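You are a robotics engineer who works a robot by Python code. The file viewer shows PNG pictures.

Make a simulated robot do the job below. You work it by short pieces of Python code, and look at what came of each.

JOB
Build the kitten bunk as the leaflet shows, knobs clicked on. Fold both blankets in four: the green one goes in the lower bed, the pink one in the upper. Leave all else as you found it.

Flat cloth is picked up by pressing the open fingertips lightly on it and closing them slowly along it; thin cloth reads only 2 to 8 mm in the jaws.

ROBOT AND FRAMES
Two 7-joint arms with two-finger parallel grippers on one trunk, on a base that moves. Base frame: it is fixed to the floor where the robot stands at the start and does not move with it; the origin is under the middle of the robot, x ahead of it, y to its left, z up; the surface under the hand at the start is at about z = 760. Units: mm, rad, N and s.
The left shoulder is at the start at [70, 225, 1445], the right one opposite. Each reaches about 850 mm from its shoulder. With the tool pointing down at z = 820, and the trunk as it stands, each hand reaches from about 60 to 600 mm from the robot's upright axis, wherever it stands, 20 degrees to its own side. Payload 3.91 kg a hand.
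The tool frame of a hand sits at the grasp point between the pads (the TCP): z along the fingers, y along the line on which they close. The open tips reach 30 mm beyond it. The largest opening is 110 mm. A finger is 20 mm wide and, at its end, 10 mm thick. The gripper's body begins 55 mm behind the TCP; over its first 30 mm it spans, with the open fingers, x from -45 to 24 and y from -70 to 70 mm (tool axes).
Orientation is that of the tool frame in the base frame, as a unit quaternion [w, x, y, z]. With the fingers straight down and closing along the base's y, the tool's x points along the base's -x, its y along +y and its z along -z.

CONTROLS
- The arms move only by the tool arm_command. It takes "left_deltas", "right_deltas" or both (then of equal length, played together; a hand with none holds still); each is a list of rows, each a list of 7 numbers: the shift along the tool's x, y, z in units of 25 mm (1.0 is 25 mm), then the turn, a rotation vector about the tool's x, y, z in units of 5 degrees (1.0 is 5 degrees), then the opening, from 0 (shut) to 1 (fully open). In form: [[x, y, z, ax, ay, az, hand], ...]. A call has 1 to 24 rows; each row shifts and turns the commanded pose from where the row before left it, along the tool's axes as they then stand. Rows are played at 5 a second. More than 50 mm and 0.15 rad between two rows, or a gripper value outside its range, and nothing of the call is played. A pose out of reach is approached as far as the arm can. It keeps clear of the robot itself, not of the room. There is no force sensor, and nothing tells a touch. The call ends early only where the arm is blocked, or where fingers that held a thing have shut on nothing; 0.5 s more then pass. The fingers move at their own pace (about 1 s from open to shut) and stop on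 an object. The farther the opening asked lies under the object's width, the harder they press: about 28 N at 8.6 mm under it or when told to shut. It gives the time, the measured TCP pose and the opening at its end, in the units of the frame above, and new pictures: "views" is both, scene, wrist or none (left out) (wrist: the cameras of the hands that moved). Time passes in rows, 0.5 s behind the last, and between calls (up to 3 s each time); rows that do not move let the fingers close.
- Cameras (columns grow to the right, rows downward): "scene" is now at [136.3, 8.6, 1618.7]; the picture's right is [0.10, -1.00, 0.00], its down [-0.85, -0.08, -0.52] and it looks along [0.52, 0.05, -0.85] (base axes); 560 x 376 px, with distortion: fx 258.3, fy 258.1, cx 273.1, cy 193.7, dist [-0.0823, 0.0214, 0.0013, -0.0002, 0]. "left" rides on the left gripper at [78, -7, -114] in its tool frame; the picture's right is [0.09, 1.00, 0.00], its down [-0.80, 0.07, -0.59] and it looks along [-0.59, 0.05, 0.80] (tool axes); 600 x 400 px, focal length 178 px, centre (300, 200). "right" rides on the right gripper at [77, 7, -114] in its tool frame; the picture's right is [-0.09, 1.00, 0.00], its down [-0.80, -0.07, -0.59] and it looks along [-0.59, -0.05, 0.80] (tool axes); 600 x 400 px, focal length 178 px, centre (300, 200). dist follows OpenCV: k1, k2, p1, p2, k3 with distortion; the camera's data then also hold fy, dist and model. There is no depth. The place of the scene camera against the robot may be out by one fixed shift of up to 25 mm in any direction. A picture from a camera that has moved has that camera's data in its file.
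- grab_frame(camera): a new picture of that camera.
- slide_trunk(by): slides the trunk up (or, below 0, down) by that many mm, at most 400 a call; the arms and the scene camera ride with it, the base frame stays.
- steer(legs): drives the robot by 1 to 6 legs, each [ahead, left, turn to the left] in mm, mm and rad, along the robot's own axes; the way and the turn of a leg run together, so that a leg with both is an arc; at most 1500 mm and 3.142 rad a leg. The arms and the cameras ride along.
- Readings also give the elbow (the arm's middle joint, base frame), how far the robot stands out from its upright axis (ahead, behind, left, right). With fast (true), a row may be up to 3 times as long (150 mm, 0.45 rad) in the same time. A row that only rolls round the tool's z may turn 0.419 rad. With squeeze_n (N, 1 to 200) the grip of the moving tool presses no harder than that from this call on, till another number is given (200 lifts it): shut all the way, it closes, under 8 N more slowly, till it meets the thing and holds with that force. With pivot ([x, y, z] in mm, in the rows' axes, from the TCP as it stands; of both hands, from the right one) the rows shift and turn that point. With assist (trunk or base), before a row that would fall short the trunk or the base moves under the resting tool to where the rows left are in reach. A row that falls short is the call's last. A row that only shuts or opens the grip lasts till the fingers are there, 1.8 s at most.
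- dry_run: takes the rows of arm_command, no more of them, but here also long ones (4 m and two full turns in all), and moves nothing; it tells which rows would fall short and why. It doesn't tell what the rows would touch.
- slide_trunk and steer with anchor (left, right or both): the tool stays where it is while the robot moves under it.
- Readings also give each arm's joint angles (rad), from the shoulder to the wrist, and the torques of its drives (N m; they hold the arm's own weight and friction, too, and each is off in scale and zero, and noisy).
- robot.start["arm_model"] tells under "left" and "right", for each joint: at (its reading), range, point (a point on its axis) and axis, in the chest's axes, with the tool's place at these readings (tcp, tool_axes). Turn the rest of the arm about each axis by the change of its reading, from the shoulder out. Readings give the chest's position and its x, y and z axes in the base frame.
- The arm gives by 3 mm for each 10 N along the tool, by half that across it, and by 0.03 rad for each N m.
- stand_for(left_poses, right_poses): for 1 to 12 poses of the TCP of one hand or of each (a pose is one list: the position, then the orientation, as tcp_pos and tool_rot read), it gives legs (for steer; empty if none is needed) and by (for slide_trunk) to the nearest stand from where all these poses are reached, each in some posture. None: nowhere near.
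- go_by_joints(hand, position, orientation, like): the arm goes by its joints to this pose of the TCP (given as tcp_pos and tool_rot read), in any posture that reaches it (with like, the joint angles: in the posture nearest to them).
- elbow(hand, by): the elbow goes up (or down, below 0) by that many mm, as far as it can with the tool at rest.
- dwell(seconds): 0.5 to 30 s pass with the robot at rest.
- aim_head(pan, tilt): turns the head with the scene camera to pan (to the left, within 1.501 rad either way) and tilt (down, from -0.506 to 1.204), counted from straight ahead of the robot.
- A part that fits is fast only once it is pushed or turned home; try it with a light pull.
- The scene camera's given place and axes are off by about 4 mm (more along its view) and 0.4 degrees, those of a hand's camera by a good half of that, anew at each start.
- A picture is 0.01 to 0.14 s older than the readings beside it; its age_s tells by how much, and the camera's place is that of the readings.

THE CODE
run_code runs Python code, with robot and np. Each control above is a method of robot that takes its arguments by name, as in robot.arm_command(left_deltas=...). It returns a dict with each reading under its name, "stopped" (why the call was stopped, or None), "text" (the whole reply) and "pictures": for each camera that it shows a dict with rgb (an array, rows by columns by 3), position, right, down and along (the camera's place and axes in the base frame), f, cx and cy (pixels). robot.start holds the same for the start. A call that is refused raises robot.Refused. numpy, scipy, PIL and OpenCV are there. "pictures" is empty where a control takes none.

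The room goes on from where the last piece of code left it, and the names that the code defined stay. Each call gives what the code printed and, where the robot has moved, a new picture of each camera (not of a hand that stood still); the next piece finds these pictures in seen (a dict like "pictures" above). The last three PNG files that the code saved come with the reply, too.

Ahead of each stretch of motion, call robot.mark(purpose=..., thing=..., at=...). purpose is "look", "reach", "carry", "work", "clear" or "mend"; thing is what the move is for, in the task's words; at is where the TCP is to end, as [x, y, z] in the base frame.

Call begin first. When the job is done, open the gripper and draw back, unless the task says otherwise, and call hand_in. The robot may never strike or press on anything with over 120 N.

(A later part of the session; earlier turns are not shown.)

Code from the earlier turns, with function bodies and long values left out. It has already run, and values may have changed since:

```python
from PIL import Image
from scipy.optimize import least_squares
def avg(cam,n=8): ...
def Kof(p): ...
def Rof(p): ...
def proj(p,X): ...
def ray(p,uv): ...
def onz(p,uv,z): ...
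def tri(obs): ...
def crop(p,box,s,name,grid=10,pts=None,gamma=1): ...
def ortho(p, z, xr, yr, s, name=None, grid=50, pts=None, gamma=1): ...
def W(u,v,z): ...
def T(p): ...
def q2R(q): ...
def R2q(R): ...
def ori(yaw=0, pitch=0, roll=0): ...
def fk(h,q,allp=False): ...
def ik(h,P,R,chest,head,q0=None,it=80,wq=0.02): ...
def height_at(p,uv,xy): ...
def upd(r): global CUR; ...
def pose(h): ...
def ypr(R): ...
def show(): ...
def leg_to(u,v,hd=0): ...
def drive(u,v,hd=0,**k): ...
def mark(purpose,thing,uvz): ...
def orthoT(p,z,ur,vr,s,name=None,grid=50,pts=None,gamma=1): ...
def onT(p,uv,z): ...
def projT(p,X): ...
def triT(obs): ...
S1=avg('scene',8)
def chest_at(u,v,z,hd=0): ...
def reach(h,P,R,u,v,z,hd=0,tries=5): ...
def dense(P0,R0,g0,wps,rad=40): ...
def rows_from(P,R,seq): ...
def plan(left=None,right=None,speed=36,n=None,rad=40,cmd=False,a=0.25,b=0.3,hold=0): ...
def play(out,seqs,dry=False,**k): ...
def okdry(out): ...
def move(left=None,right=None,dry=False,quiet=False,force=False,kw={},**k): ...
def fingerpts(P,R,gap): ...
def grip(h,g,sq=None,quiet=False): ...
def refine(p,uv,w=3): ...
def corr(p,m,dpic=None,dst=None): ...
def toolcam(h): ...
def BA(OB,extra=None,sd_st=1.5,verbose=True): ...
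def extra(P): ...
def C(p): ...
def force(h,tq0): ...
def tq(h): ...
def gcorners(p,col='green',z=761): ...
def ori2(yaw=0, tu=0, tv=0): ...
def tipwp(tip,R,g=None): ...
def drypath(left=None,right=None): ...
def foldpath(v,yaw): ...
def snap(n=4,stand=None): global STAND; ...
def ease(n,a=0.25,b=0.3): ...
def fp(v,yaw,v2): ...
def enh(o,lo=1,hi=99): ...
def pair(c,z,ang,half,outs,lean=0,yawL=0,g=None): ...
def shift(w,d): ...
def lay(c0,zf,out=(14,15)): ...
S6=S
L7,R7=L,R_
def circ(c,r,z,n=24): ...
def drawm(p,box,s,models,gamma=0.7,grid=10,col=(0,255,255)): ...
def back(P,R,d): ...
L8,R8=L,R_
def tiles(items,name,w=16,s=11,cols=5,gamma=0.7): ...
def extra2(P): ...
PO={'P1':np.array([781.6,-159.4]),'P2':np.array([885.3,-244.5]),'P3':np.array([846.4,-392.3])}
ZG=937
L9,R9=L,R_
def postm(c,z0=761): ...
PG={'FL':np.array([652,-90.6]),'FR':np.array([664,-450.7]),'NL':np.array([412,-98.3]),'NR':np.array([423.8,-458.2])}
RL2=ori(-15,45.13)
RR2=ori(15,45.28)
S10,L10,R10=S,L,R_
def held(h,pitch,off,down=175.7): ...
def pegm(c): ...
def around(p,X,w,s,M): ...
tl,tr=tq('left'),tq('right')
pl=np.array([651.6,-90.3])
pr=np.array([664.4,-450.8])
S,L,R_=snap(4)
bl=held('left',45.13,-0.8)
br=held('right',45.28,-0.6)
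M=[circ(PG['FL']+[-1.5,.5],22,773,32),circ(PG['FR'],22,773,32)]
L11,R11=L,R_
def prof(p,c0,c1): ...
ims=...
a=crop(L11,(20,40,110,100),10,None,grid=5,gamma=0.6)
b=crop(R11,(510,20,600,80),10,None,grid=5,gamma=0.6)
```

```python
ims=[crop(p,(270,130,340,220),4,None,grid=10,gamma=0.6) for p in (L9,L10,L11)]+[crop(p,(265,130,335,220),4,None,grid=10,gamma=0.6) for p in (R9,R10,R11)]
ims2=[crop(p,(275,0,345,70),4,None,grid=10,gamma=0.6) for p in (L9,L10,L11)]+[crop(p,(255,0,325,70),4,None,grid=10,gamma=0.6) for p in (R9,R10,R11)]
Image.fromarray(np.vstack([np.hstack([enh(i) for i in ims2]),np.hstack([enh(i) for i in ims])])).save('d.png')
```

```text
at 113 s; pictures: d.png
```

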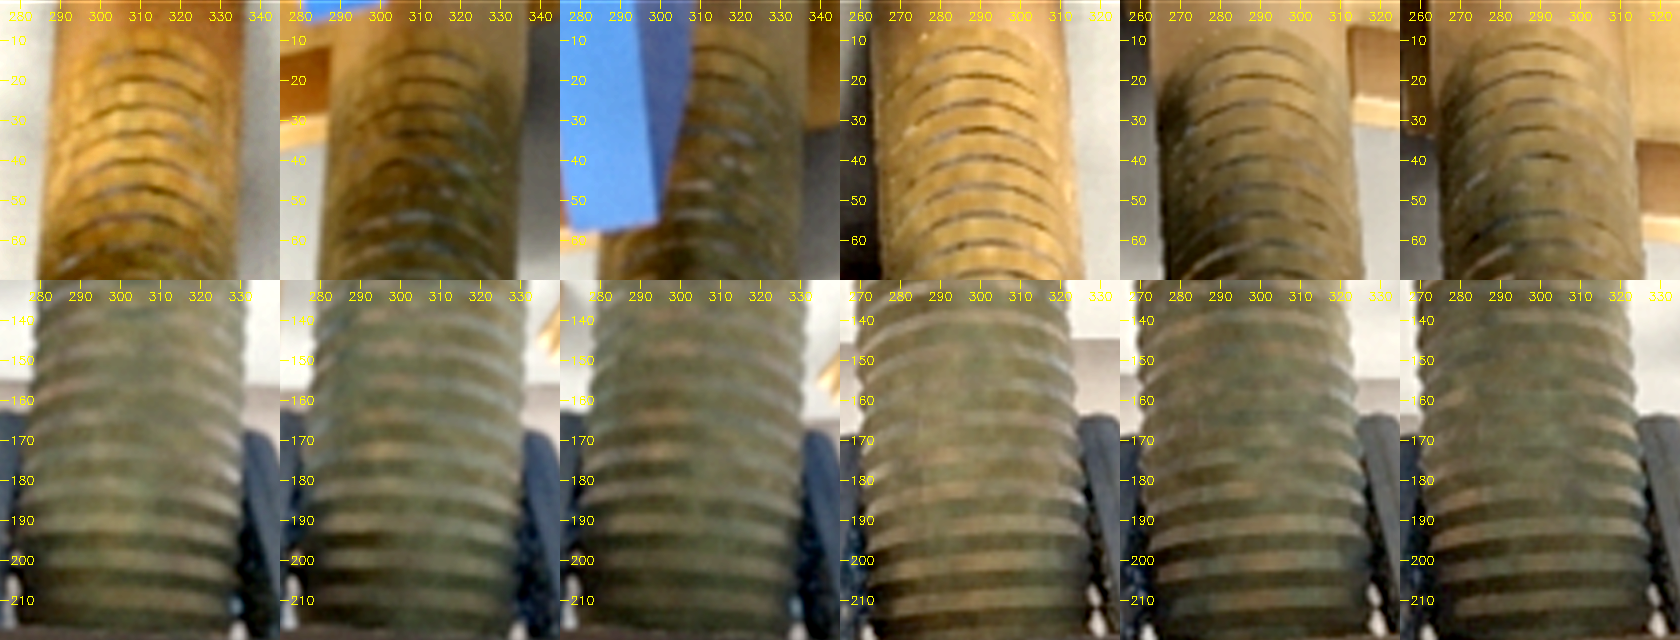

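```python
PG={'FL':np.array([650.8,-90.4]),'FR':np.array([664,-450.9]),'NL':np.array([411,-99.]),'NR':np.array([423.6,-459.0])}
mark('clear','posts',(590,-455,1045))
move(left=[((651.8,-90.4,953),RL2)],right=[((664.3,-450.4,953),RR2)],n=2,cmd=True,quiet=True)
grip(['left','right'],0.66,quiet=True)
move(left=[(back((651.8,-90.4,953),RL2,75),RL2,0.72),((575,-65,1050),ori(-8,45),0.75)],right=[(back((664.3,-450.4,953),RR2,75),RR2,0.72),((590,-420,1055),ori(13,45),0.75)],speed=25,a=0.4,cmd=True,quiet=True)
RR=ori(11,45); preR=back(np.r_[PO['P2'],ZG],RR,85)
mark('reach','post',preR)
r=upd(robot.slide_trunk(by=-140,anchor='both')); show()
move(right=[((690,-300,1050),RR),(preR,RR,0.75)])
S,L,R_=snap(4); R12=R_
def postm(c,z0=759.7): return [circ(c,22,z0),circ(c,22,z0+198.5),circ(c,4,z0+238,10)]
M=postm(PO['P2'])
Image.fromarray(np.hstack([drawm(R_,(240,0,360,230),5,M),drawm(L,(100,40,340,270),5,M+postm(PG['FL'],775.4))])).save('a.png')
```

```text
t 118.3 stopped None base uv [ 146.26 -297.09] head -0.08 chest z 1409.7 out [480.0, 260.0, 320.0, 400.0]
  left [ 575.58  -64.05 1050.4 ] ypr [-8.22 45.01  0.03] gap 82.2 elb [  99.91 -113.8  1137.  ] q [-0.47 -0.16  0.28  2.26 -0.57 -0.96  0.14] tq [ 2.79 -1.06 -1.25  8.48  0.1   0.3   0.11]
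  right [ 589.93 -419.74 1055.2 ] ypr [13.04 44.82 -0.06] gap 83.2 elb [ 149.2  -628.18 1137.  ] q [-0.3   0.39 -0.41  2.22  0.08 -1.03  0.28] tq [ 5.    0.44  1.43  8.2   0.18  0.62 -0.01]
rows 11
t 121.4 stopped None base uv [ 146.26 -297.09] head -0.08 chest z 1410.1 out [720.0, 260.0, 320.0, 290.0]
  left [ 575.62  -63.13 1049.7 ] ypr [-8.17 44.86 -0.1 ] gap 82.2 elb [  98.68 -114.51 1138.  ] q [-0.48 -0.16  0.28  2.27 -0.57 -0.96  0.14] tq [ 2.4  -0.79 -1.58  8.7   0.12  0.39  0.1 ]
  right [ 826.7  -256.77  996.3 ] ypr [10.93 44.94  0.15] gap 83.2 elb [ 384.15 -466.58 1167.  ] q [ 0.55 -0.15 -0.61  0.98  0.19 -0.79  0.29] tq [15.36 -5.79  1.01  8.24  0.19  0.68  0.02]
at 121 s; pictures: scene, right, left, a.png
```

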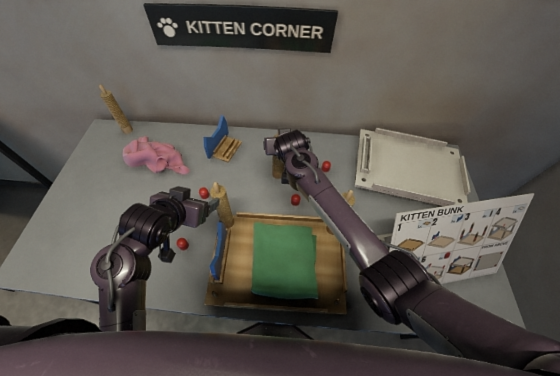

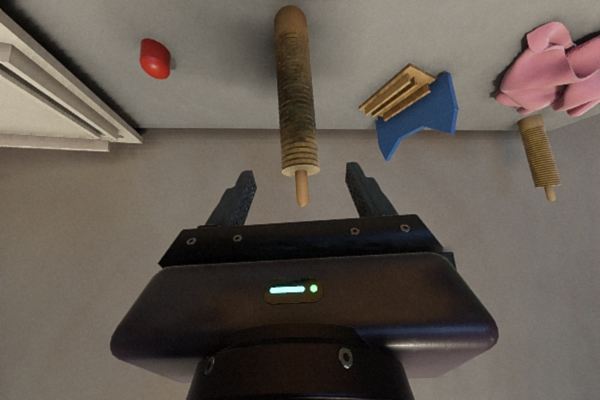

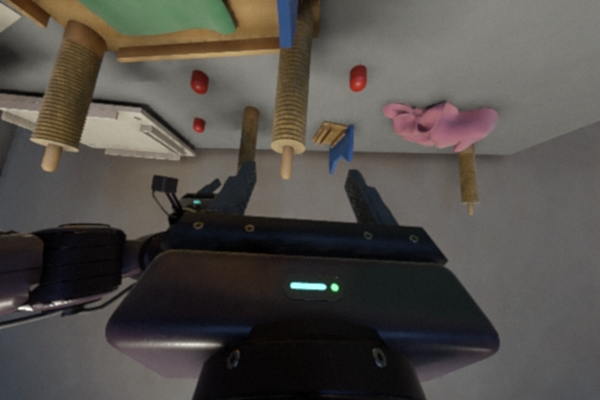

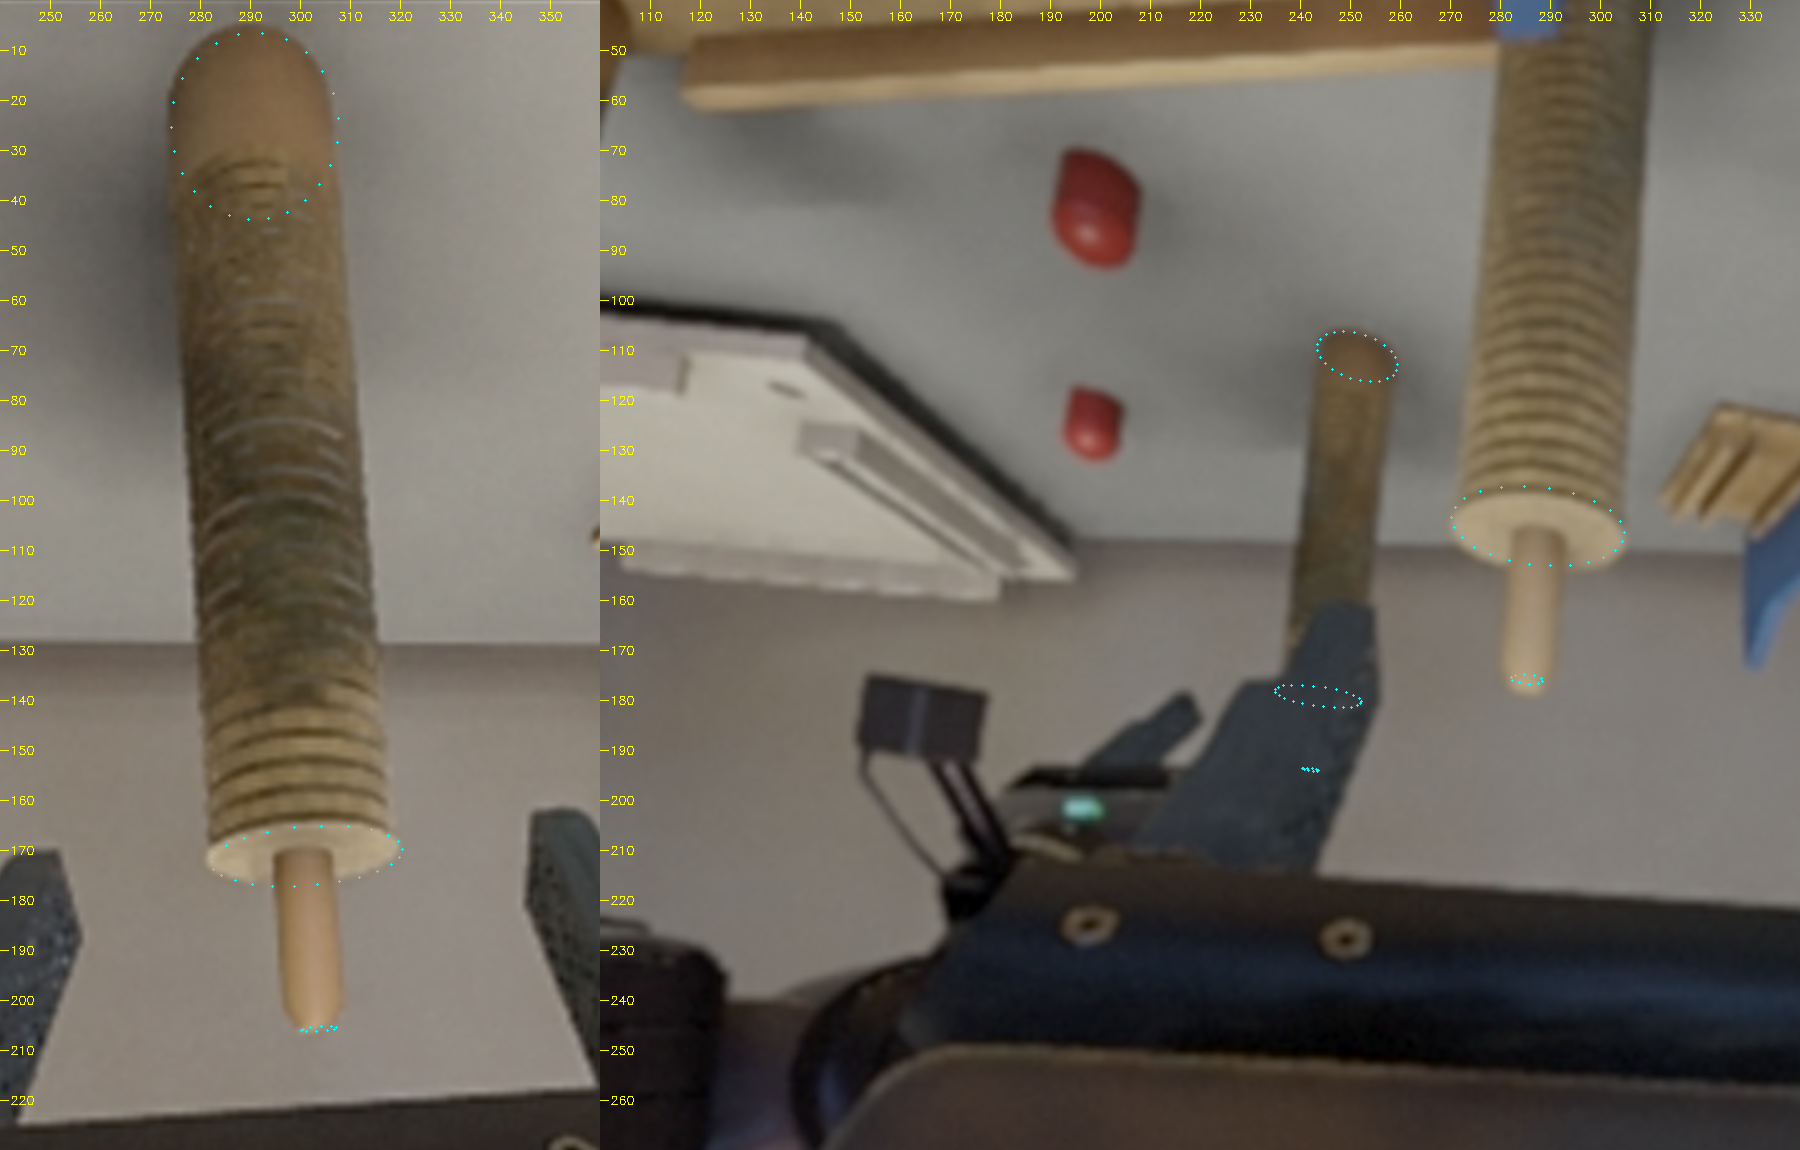

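```python
G=np.r_[PO['P2']+[-0.6,-0.4],ZG]
if not move(right=[(G,RR,0.56)],speed=20,dry=True):
    r=upd(robot.slide_trunk(by=-60,anchor='right')); show()
mark('reach','post',G)
move(right=[(G,RR,0.56)],speed=20,quiet=True)
grip('right',0)
GR=pose('right')
```

```text
rows 6 right hand would fall short: row 5, 6 (row 5: the arm is stretched; short by 15.0 mm and 0.0 rad; the last pose is in reach with the trunk moved by -50.0 mm; with assist the robot looks for a place from which the rows are in reach)
t 123.1 stopped None base uv [ 146.26 -297.09] head -0.08 chest z 1350.8 out [720.0, 260.0, 320.0, 280.0]
  left [575.63 -63.86 990.3 ] ypr [-8.3  45.01 -0.06] gap 82.2 elb [  98.68 -114.51 1078.  ] q [-0.48 -0.16  0.28  2.27 -0.56 -0.96  0.13] tq [ 2.09 -0.4  -1.66  8.14  0.28  0.42  0.06]
  right [ 826.43 -256.59  996.9 ] ypr [10.93 44.94  0.15] gap 83.2 elb [ 387.16 -474.64 1109.  ] q [ 0.56 -0.13 -0.61  1.16  0.18 -0.96  0.28] tq [15.48 -5.62  1.11  8.18  0.28  0.8   0.02]
t 126.7 stopped None base uv [ 146.26 -297.09] head -0.08 chest z 1350.5 out [770.0, 260.0, 320.0, 290.0]
  left [575.68 -63.67 989.9 ] ypr [-8.32 44.86 -0.04] gap 82.2 elb [  97.72 -114.25 1078.  ] q [-0.48 -0.16  0.28  2.27 -0.56 -0.96  0.13] tq [ 2.28 -0.58 -1.81  8.38  0.19  0.4   0.09]
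  right [ 885.15 -244.2   936.3 ] ypr [10.89 44.79  0.2 ] gap 43.4 elb [ 444.44 -431.   1178.  ] q [ 0.86 -0.28 -0.59  0.45  0.08 -0.6   0.43] tq [19.54 -5.99  0.5   8.01  0.49  0.67  0.  ]
at 127 s; pictures: scene, right, left
```

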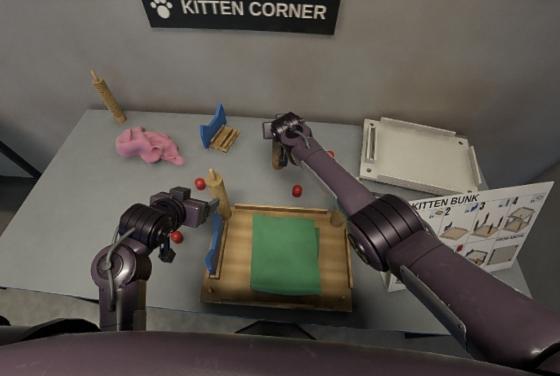

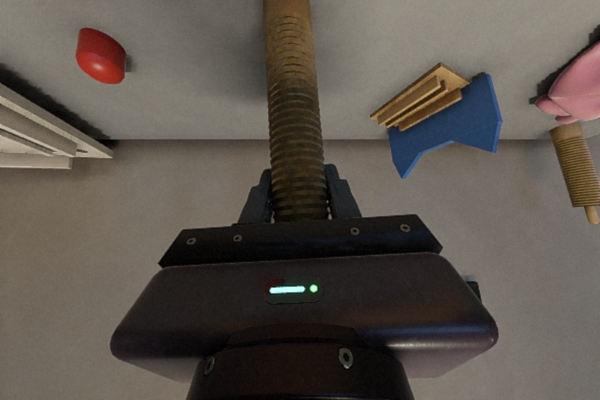

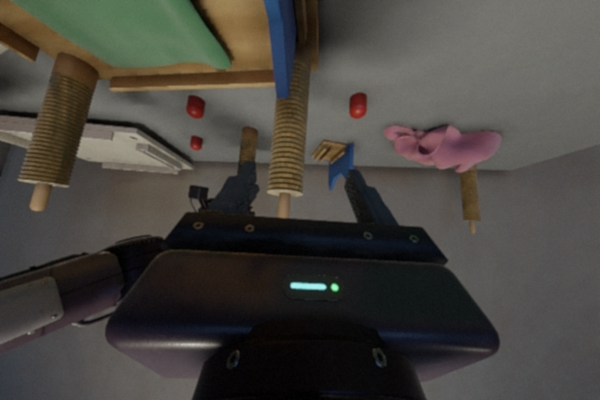

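```python
RR2=ori(15,44.79); pr=PG['NR']+[0.4,0.1]
mark('carry','post',np.r_[pr,990])
r=upd(robot.slide_trunk(by=90))
move(right=[((690,-290,1020),RR2),((480,-430,1010),RR2),(np.r_[pr,1003],RR2),(np.r_[pr,991],RR2)],speed=32,rad=30)
S,L,R_=snap(6)
br=held('right',44.79,-0.4,176.8); print(br)
def pegm(c): return [circ(c,6.5,775.4,14),circ(c,4,805,10)]
M=[circ(br,22,br[2],32)]+pegm(PG['NR'])
print(projT(C(L),np.r_[PG['NR'],790]))
Image.fromarray(around(S,np.r_[PG['NR'],800],25,18,M)).save('a.png')
```

```text
rows 21
t 133.6 stopped None base uv [ 146.26 -297.09] head -0.08 chest z 1440.4 out [460.0, 260.0, 320.0, 530.0]
  left [ 575.8   -65.15 1080.1 ] ypr [-8.32 44.86 -0.04] gap 82.2 elb [ 100.87 -114.06 1167.  ] q [-0.47 -0.16  0.28  2.26 -0.56 -0.96  0.13] tq [ 2.19 -0.55 -1.72  8.55  0.17  0.41  0.1 ]
  right [ 422.29 -459.12  989.5 ] ypr [14.99 44.99  0.25] gap 43.4 elb [ 116.45 -753.99 1277.  ] q [-0.61  0.93 -0.81  2.23  0.64 -0.51  0.38] tq [ 0.46  3.71  0.99  7.61  0.62  0.82 -0.02]
[ 422.37 -458.53  812.7 ]
[[-711.69 -676.79]]
at 134 s; pictures: scene, right, left, a.png
```

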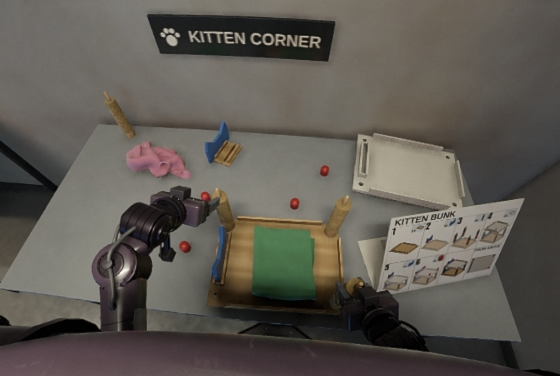

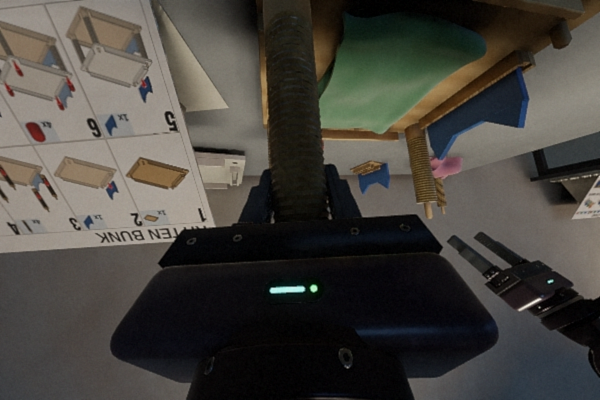

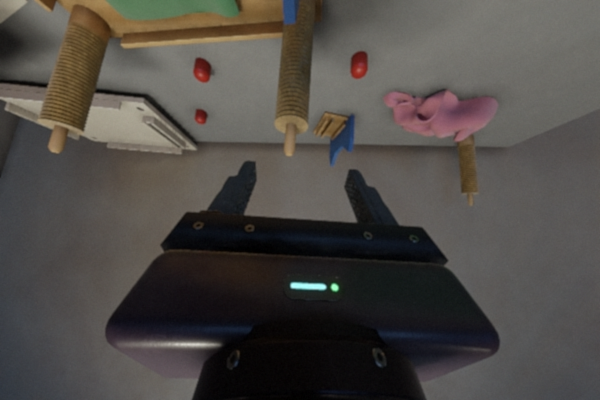

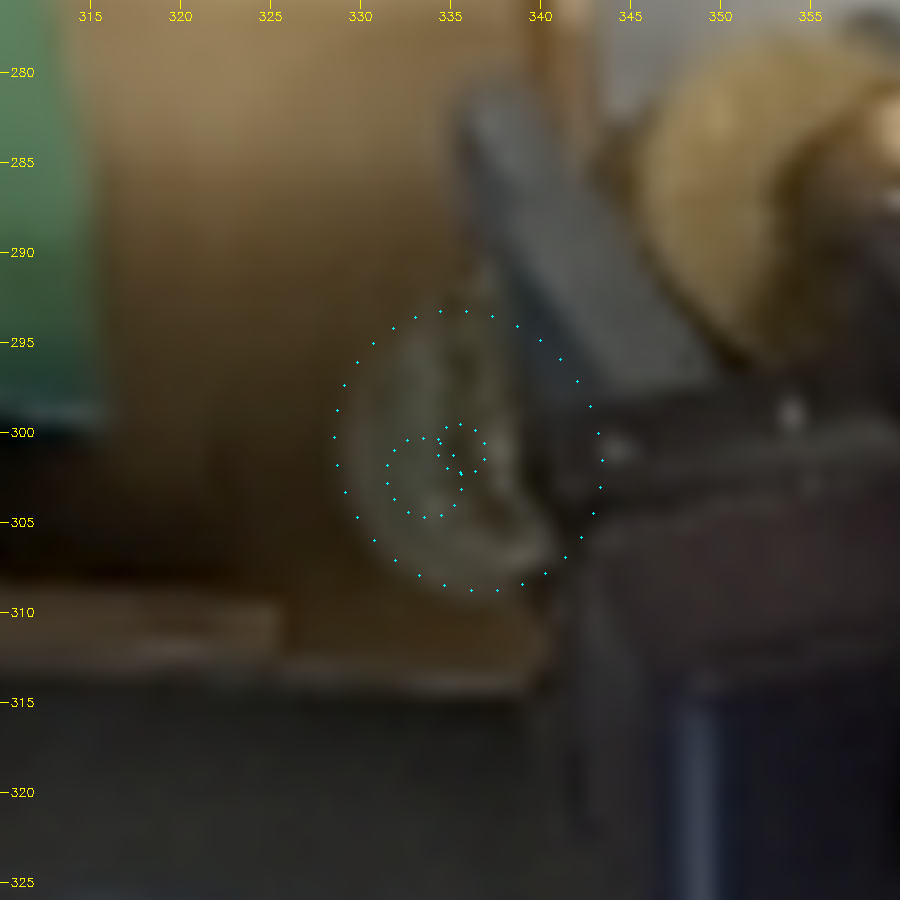

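```python
Image.fromarray(crop(R_,(0,0,220,260),5,None,grid=0,gamma=0.7)[::-1,::-1]).save('leaf.png'); R13=R_
tr=tq('right')
move(right=[(np.r_[pr,973],RR2)],n=5)
f=force('right',tr); print(f)
if pose('right')[0][2]<975 and f[2]>-6:
    mark('work','post',np.r_[pr,947])
    move(right=[(np.r_[pr,946],RR2)],n=6,cmd=True); print(force('right',tr), held('right',44.79,-0.4,176.8))
```

```text
rows 5
t 134.8 stopped None base uv [ 146.26 -297.09] head -0.08 chest z 1440.4 out [460.0, 260.0, 320.0, 530.0]
  left [ 575.69  -64.81 1080.1 ] ypr [-8.23 44.86  0.04] gap 82.2 elb [ 100.87 -114.06 1167.  ] q [-0.47 -0.16  0.28  2.26 -0.56 -0.96  0.13] tq [ 2.41 -0.83 -1.53  8.56  0.1   0.37  0.09]
  right [ 423.98 -457.81  972.4 ] ypr [14.49 44.77  0.12] gap 43.4 elb [ 115.37 -746.46 1267.  ] q [-0.59  0.89 -0.81  2.17  0.62 -0.5   0.39] tq [-0.1   3.8   1.36  7.1   0.81  0.91 -0.1 ]
[ 0.53 -0.56 -0.08]
rows 6
t 136.4 stopped None base uv [ 146.16 -297.07] head -0.08 chest z 1440.7 out [460.0, 260.0, 320.0, 520.0]
  left [ 573.85  -64.73 1080.4 ] ypr [-8.3  45.01 -0.06] gap 82.2 elb [  99.91 -113.8  1167.  ] q [-0.47 -0.16  0.28  2.26 -0.56 -0.96  0.13] tq [ 2.44 -0.05 -2.01  8.53  0.17  0.4   0.1 ]
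  right [ 424.18 -457.45  953.7 ] ypr [14.66 45.2  -0.19] gap 43.6 elb [ 114.55 -737.95 1258.  ] q [-0.57  0.85 -0.82  2.09  0.6  -0.46  0.41] tq [-2.68  4.27 -0.89  0.   -0.87 -1.37  0.  ]
[  3.55   1.89 -22.09] [ 425.11 -457.64  776.9 ]
at 136 s; pictures: scene, right, leaf.png
```

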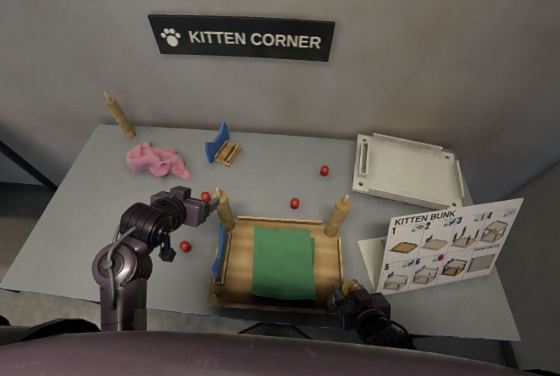

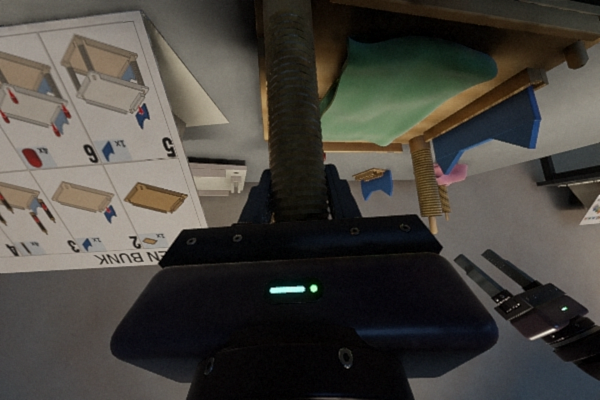

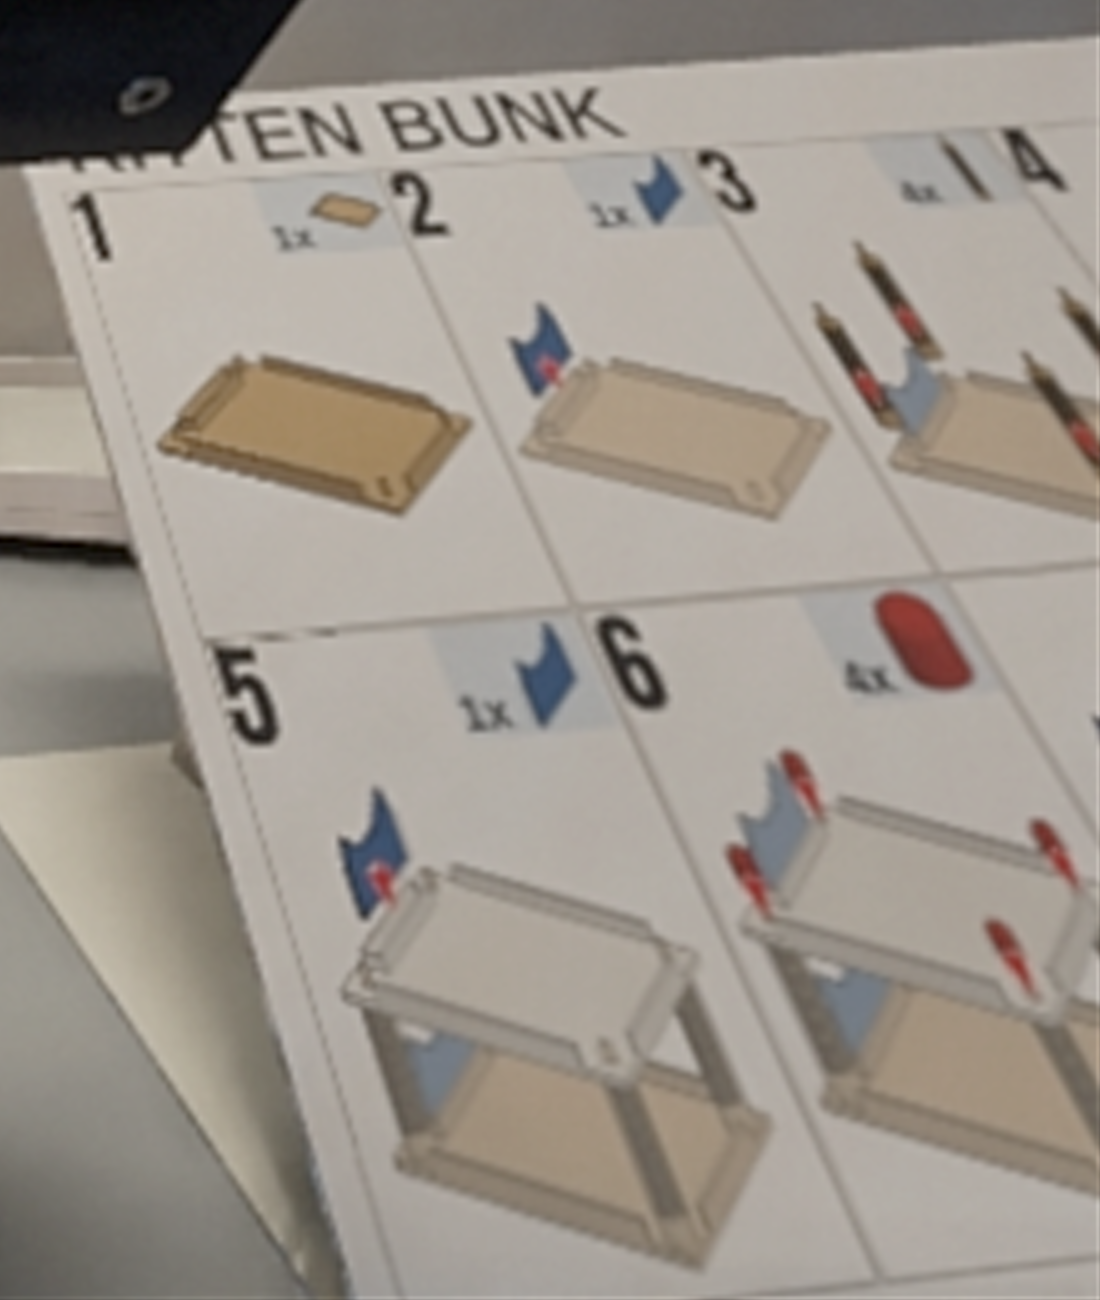

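```python
mark('clear','post',(520,-440,1085))
p0=(424,-458,953.2)
move(right=[(p0,RR2)],n=2,cmd=True,quiet=True); grip('right',0.66,quiet=True)
move(right=[(back(p0,RR2,55),RR2,0.72),((410,-455,1065),ori(15,35),0.72),((520,-440,1090),ori(10,30),0.6)],speed=28,a=0.4,cmd=True)
print('leg foot',onT(C(S1),[(215,317),(221,312)],0))
print('column',onT(C(R7),[(565,143),(573,190)],250))
print(triT([(C(S6),(104.3,92)),(C(R12),(551,201)),(C(L8),(561.5,236))]))
```

```text
rows 11
t 140.7 stopped None base uv [ 146.26 -297.09] head -0.08 chest z 1440.1 out [460.0, 260.0, 320.0, 390.0]
  left [ 575.47  -64.85 1080.1 ] ypr [-8.32 44.86 -0.04] gap 82.2 elb [  99.91 -113.8  1167.  ] q [-0.47 -0.16  0.28  2.26 -0.56 -0.96  0.13] tq [ 2.11 -0.52 -1.5   8.76  0.09  0.43  0.11]
  right [ 520.35 -439.79 1089.7 ] ypr [ 9.74 29.76 -0.13] gap 66.4 elb [ 115.92 -617.17 1173.  ] q [-0.42  0.34 -0.26  2.38 -0.28 -1.36  0.54] tq [2.35 1.48 0.86 7.93 0.35 0.54 0.01]
leg foot [[383.92 606.06   0.  ]
 [414.59 576.67   0.  ]]
column [[  88.03 -205.49  250.  ]
 [ -15.03  -97.48  250.  ]]
(array([1066.14,  458.22,  997.63]), [array([ 0.1, -0.3]), array([ 1.2, -0.2]), array([-0.7, -0.3])])
at 141 s; pictures: scene, right
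```

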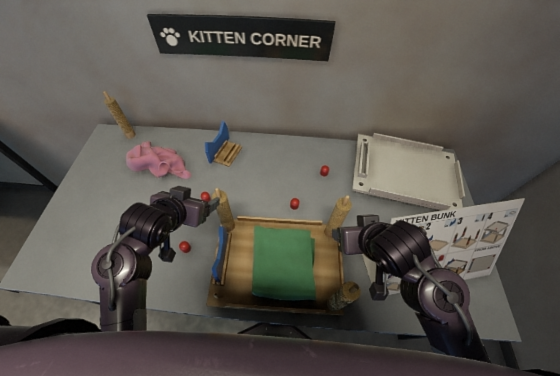

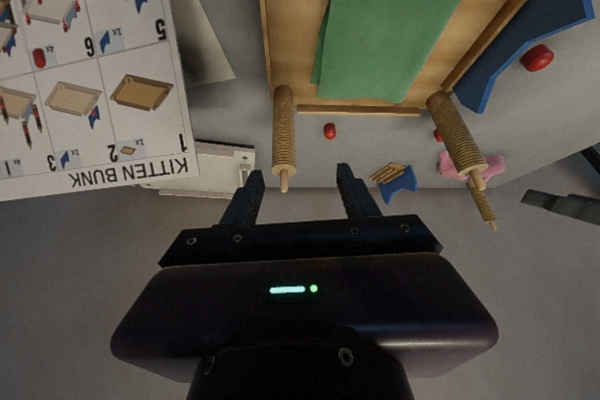

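```python
PO['P4']=np.array([1068,457.]); RL=ori(-3,45); preL=back(np.r_[PO['P4'],ZG],RL,85)
mark('reach','post',preL)
drive(312,268,0); STAND=5
r=upd(robot.slide_trunk(by=-75))
move(left=[(preL,RL,0.75)])
S,L,R_=snap(5); S14,L14,R14=S,L,R_
M=postm(PO['P4'])
Image.fromarray(np.hstack([drawm(L,(240,0,360,230),5,M),around(R_,np.r_[PO['P4'],880],115,5,M)])).save('a.png')
```

```text
t 145.3 stopped None base uv [311.99 268.06] head 0.04 chest z 1440.0 out [460.0, 260.0, 320.0, 390.0]
  left [ 739.39  502.45 1079.7 ] ypr [-7.77 44.9  -0.14] gap 82.2 elb [ 260.85  466.31 1166.  ] q [-0.48 -0.1   0.26  2.26 -0.55 -0.95  0.19] tq [ 1.85 -0.14 -0.97  8.7   0.11  0.43  0.13]
  right [ 686.53  127.42 1089.6 ] ypr [10.24 29.89 -0.17] gap 66.4 elb [ 283.85  -53.44 1173.  ] q [-0.42  0.34 -0.26  2.38 -0.28 -1.35  0.54] tq [2.7  1.44 0.76 8.   0.34 0.42 0.09]
rows 10
t 149.1 stopped None base uv [312.01 268.16] head 0.04 chest z 1364.8 out [730.0, 260.0, 280.0, 390.0]
  left [1008.53  460.52  996.3 ] ypr [-3.23 44.78 -0.02] gap 82.2 elb [ 514.19  499.75 1095.  ] q [ 0.39  0.03 -0.09  1.34 -0.07 -0.95  0.11] tq [13.61 -0.88  0.12  8.99  0.1   0.45  0.04]
  right [ 686.3   126.97 1014.4 ] ypr [10.12 29.9  -0.14] gap 66.4 elb [ 283.07  -56.34 1099.  ] q [-0.43  0.35 -0.27  2.38 -0.25 -1.35  0.53] tq [2.31 1.22 0.84 7.76 0.24 0.45 0.01]
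at 149 s; pictures: scene, right, left, a.png
```

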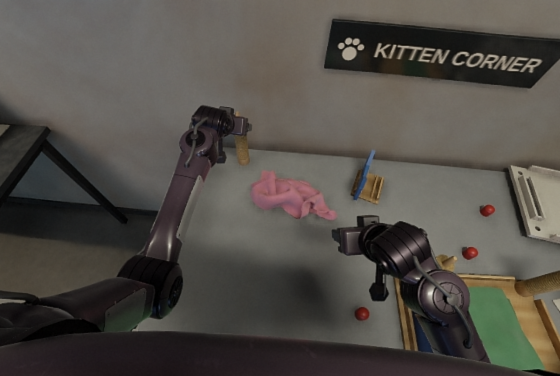

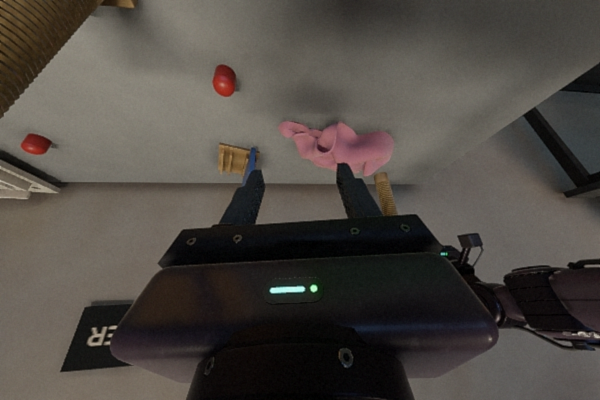

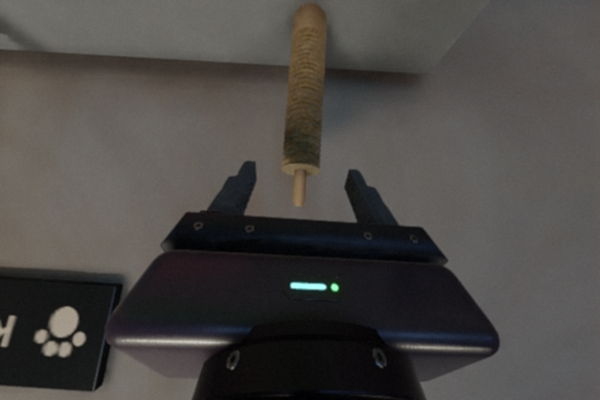

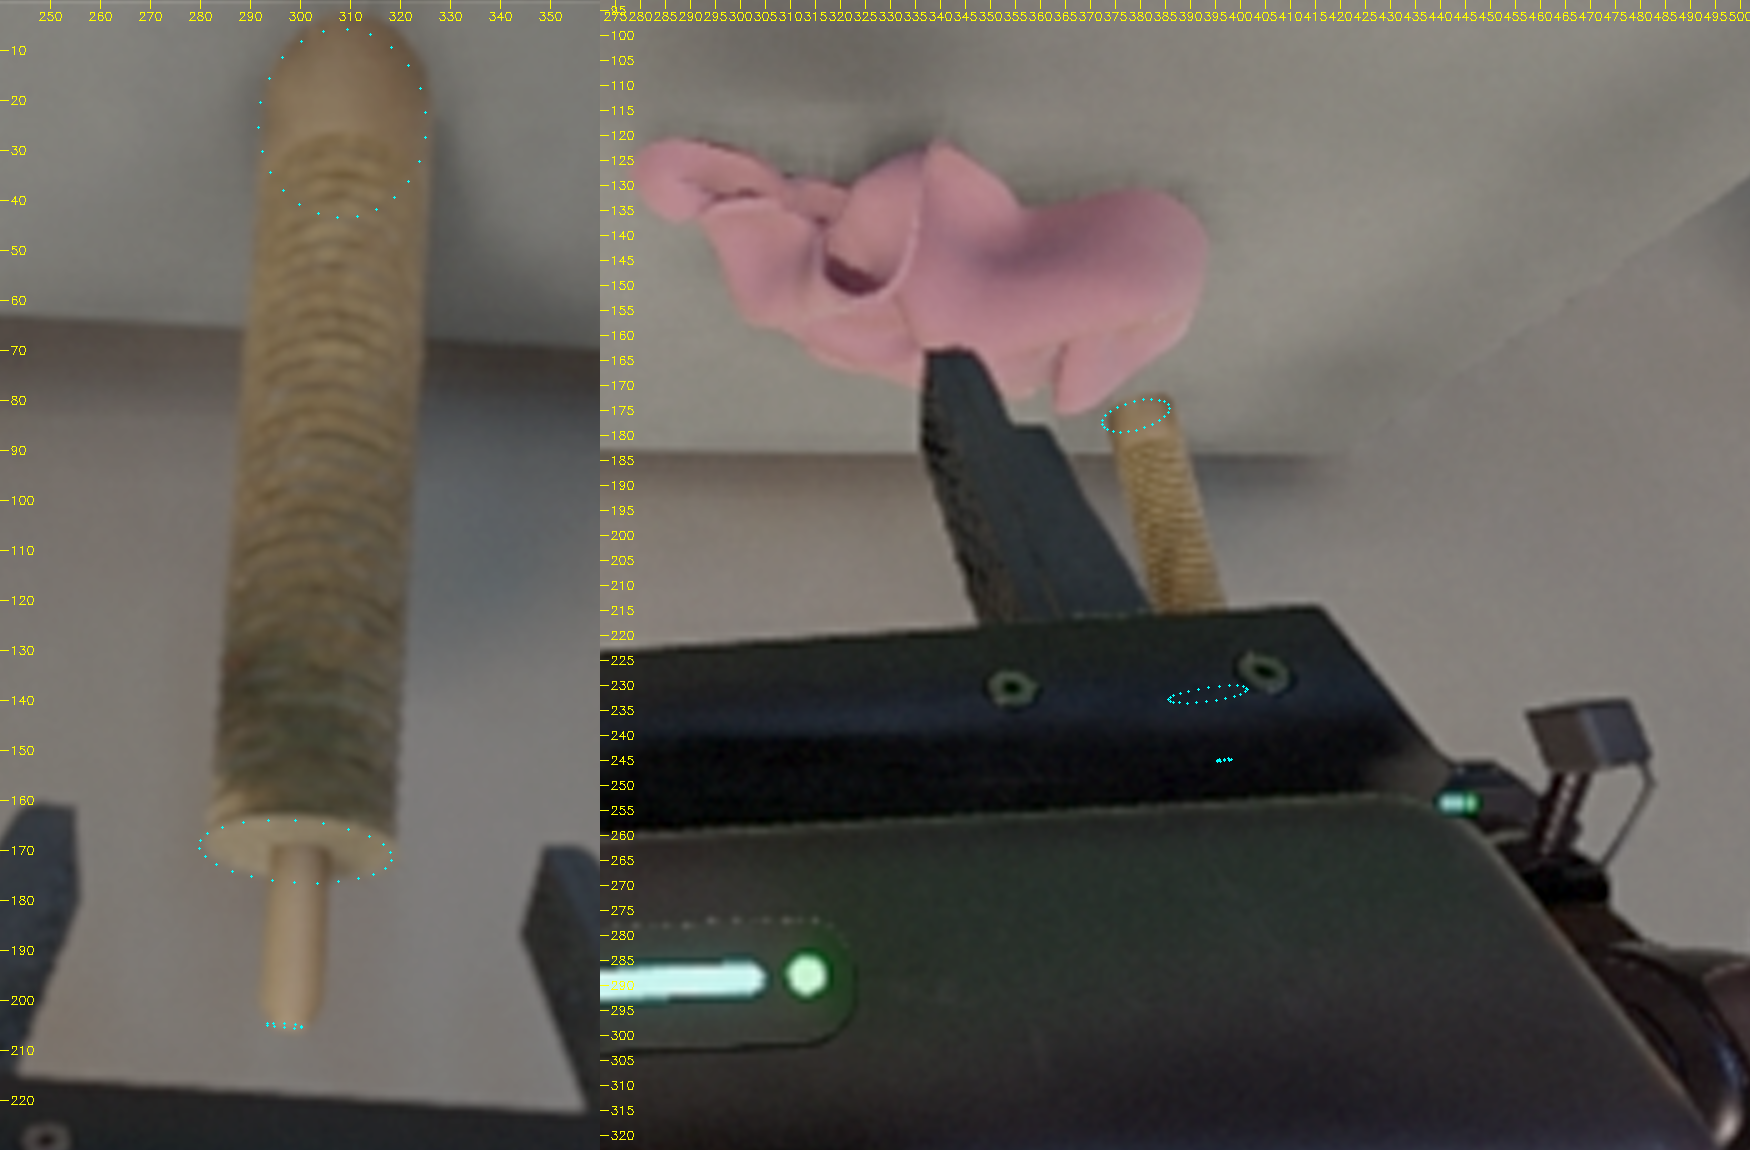

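```python
PO['P4']=np.array([1065.8,458.2]); G=np.r_[PO['P4'],ZG]
mark('reach','post',G)
move(left=[(G,RL,0.56)],speed=20,quiet=True)
grip('left',0); GL=pose('left'); gl=ypr(GL[1]); offL=(PO['P4']-T(GL[0])[:2])@np.array([np.cos(np.radians(gl[0])),np.sin(np.radians(gl[0]))]); dnL=GL[0][2]-759.7
print(gl,offL,dnL)
mark('carry','post',(411,-99,990))
r=upd(robot.slide_trunk(by=78))
RL2=ori(-15,gl[1])
move(left=[((640,560,1030),RL2)],quiet=True)
drive(135,-280,0); STAND=6
S,L,R_=snap(6); S15,L15,R15=S,L,R_
M=postm(PG['FL'],775.7)+postm(PG['FR'],775.7)+postm(PG['NR'],775.7)+pegm(PG['NL'])
Image.fromarray(drawm(S,(190,170,380,320),8,M)).save('a.png')
Image.fromarray(drawm(L,(0,0,340,220),5,M)).save('b.png')
Image.fromarray(drawm(R_,(240,0,580,220),5,M)).save('c.png')
```

```text
t 152.0 stopped None base uv [312.01 268.16] head 0.04 chest z 1364.8 out [780.0, 260.0, 280.0, 390.0]
  left [1065.22  458.03  936.9 ] ypr [-3.04 45.46  0.21] gap 42.8 elb [ 572.28  492.44 1133.  ] q [ 0.62  0.01 -0.12  0.84 -0.03 -0.66  0.1 ] tq [15.88 -0.85 -0.45  8.33  0.13  0.34  0.08]
  right [ 686.4   126.94 1014.4 ] ypr [10.12 29.9  -0.14] gap 66.4 elb [ 282.82  -57.3  1099.  ] q [-0.43  0.35 -0.27  2.39 -0.25 -1.35  0.53] tq [2.43 1.3  0.85 7.69 0.25 0.44 0.04]
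[-3.04 45.46  0.21] 0.5703971506924537 177.19999999999993
t 161.1 stopped None base uv [ 135.1  -281.98] head 0.15 chest z 1443.3 out [400.0, 260.0, 410.0, 390.0]
  left [ 463.67    5.03 1031.9 ] ypr [-14.86  45.65   0.17] gap 42.8 elb [   6.49  -45.23 1219.  ] q [-0.78  0.02  0.52  2.23 -0.82 -0.49  0.3 ] tq [-0.33  2.21  2.58  8.44  0.55  0.53  0.11]
  right [ 511.11 -426.02 1092.7 ] ypr [10.17 29.94  0.08] gap 66.4 elb [ 110.17 -604.24 1175.  ] q [-0.42  0.34 -0.26  2.38 -0.3  -1.36  0.56] tq [3.32 0.8  0.58 7.66 0.24 0.43 0.05]
at 161 s; pictures: scene, right, left, a.png, b.png, c.png
```

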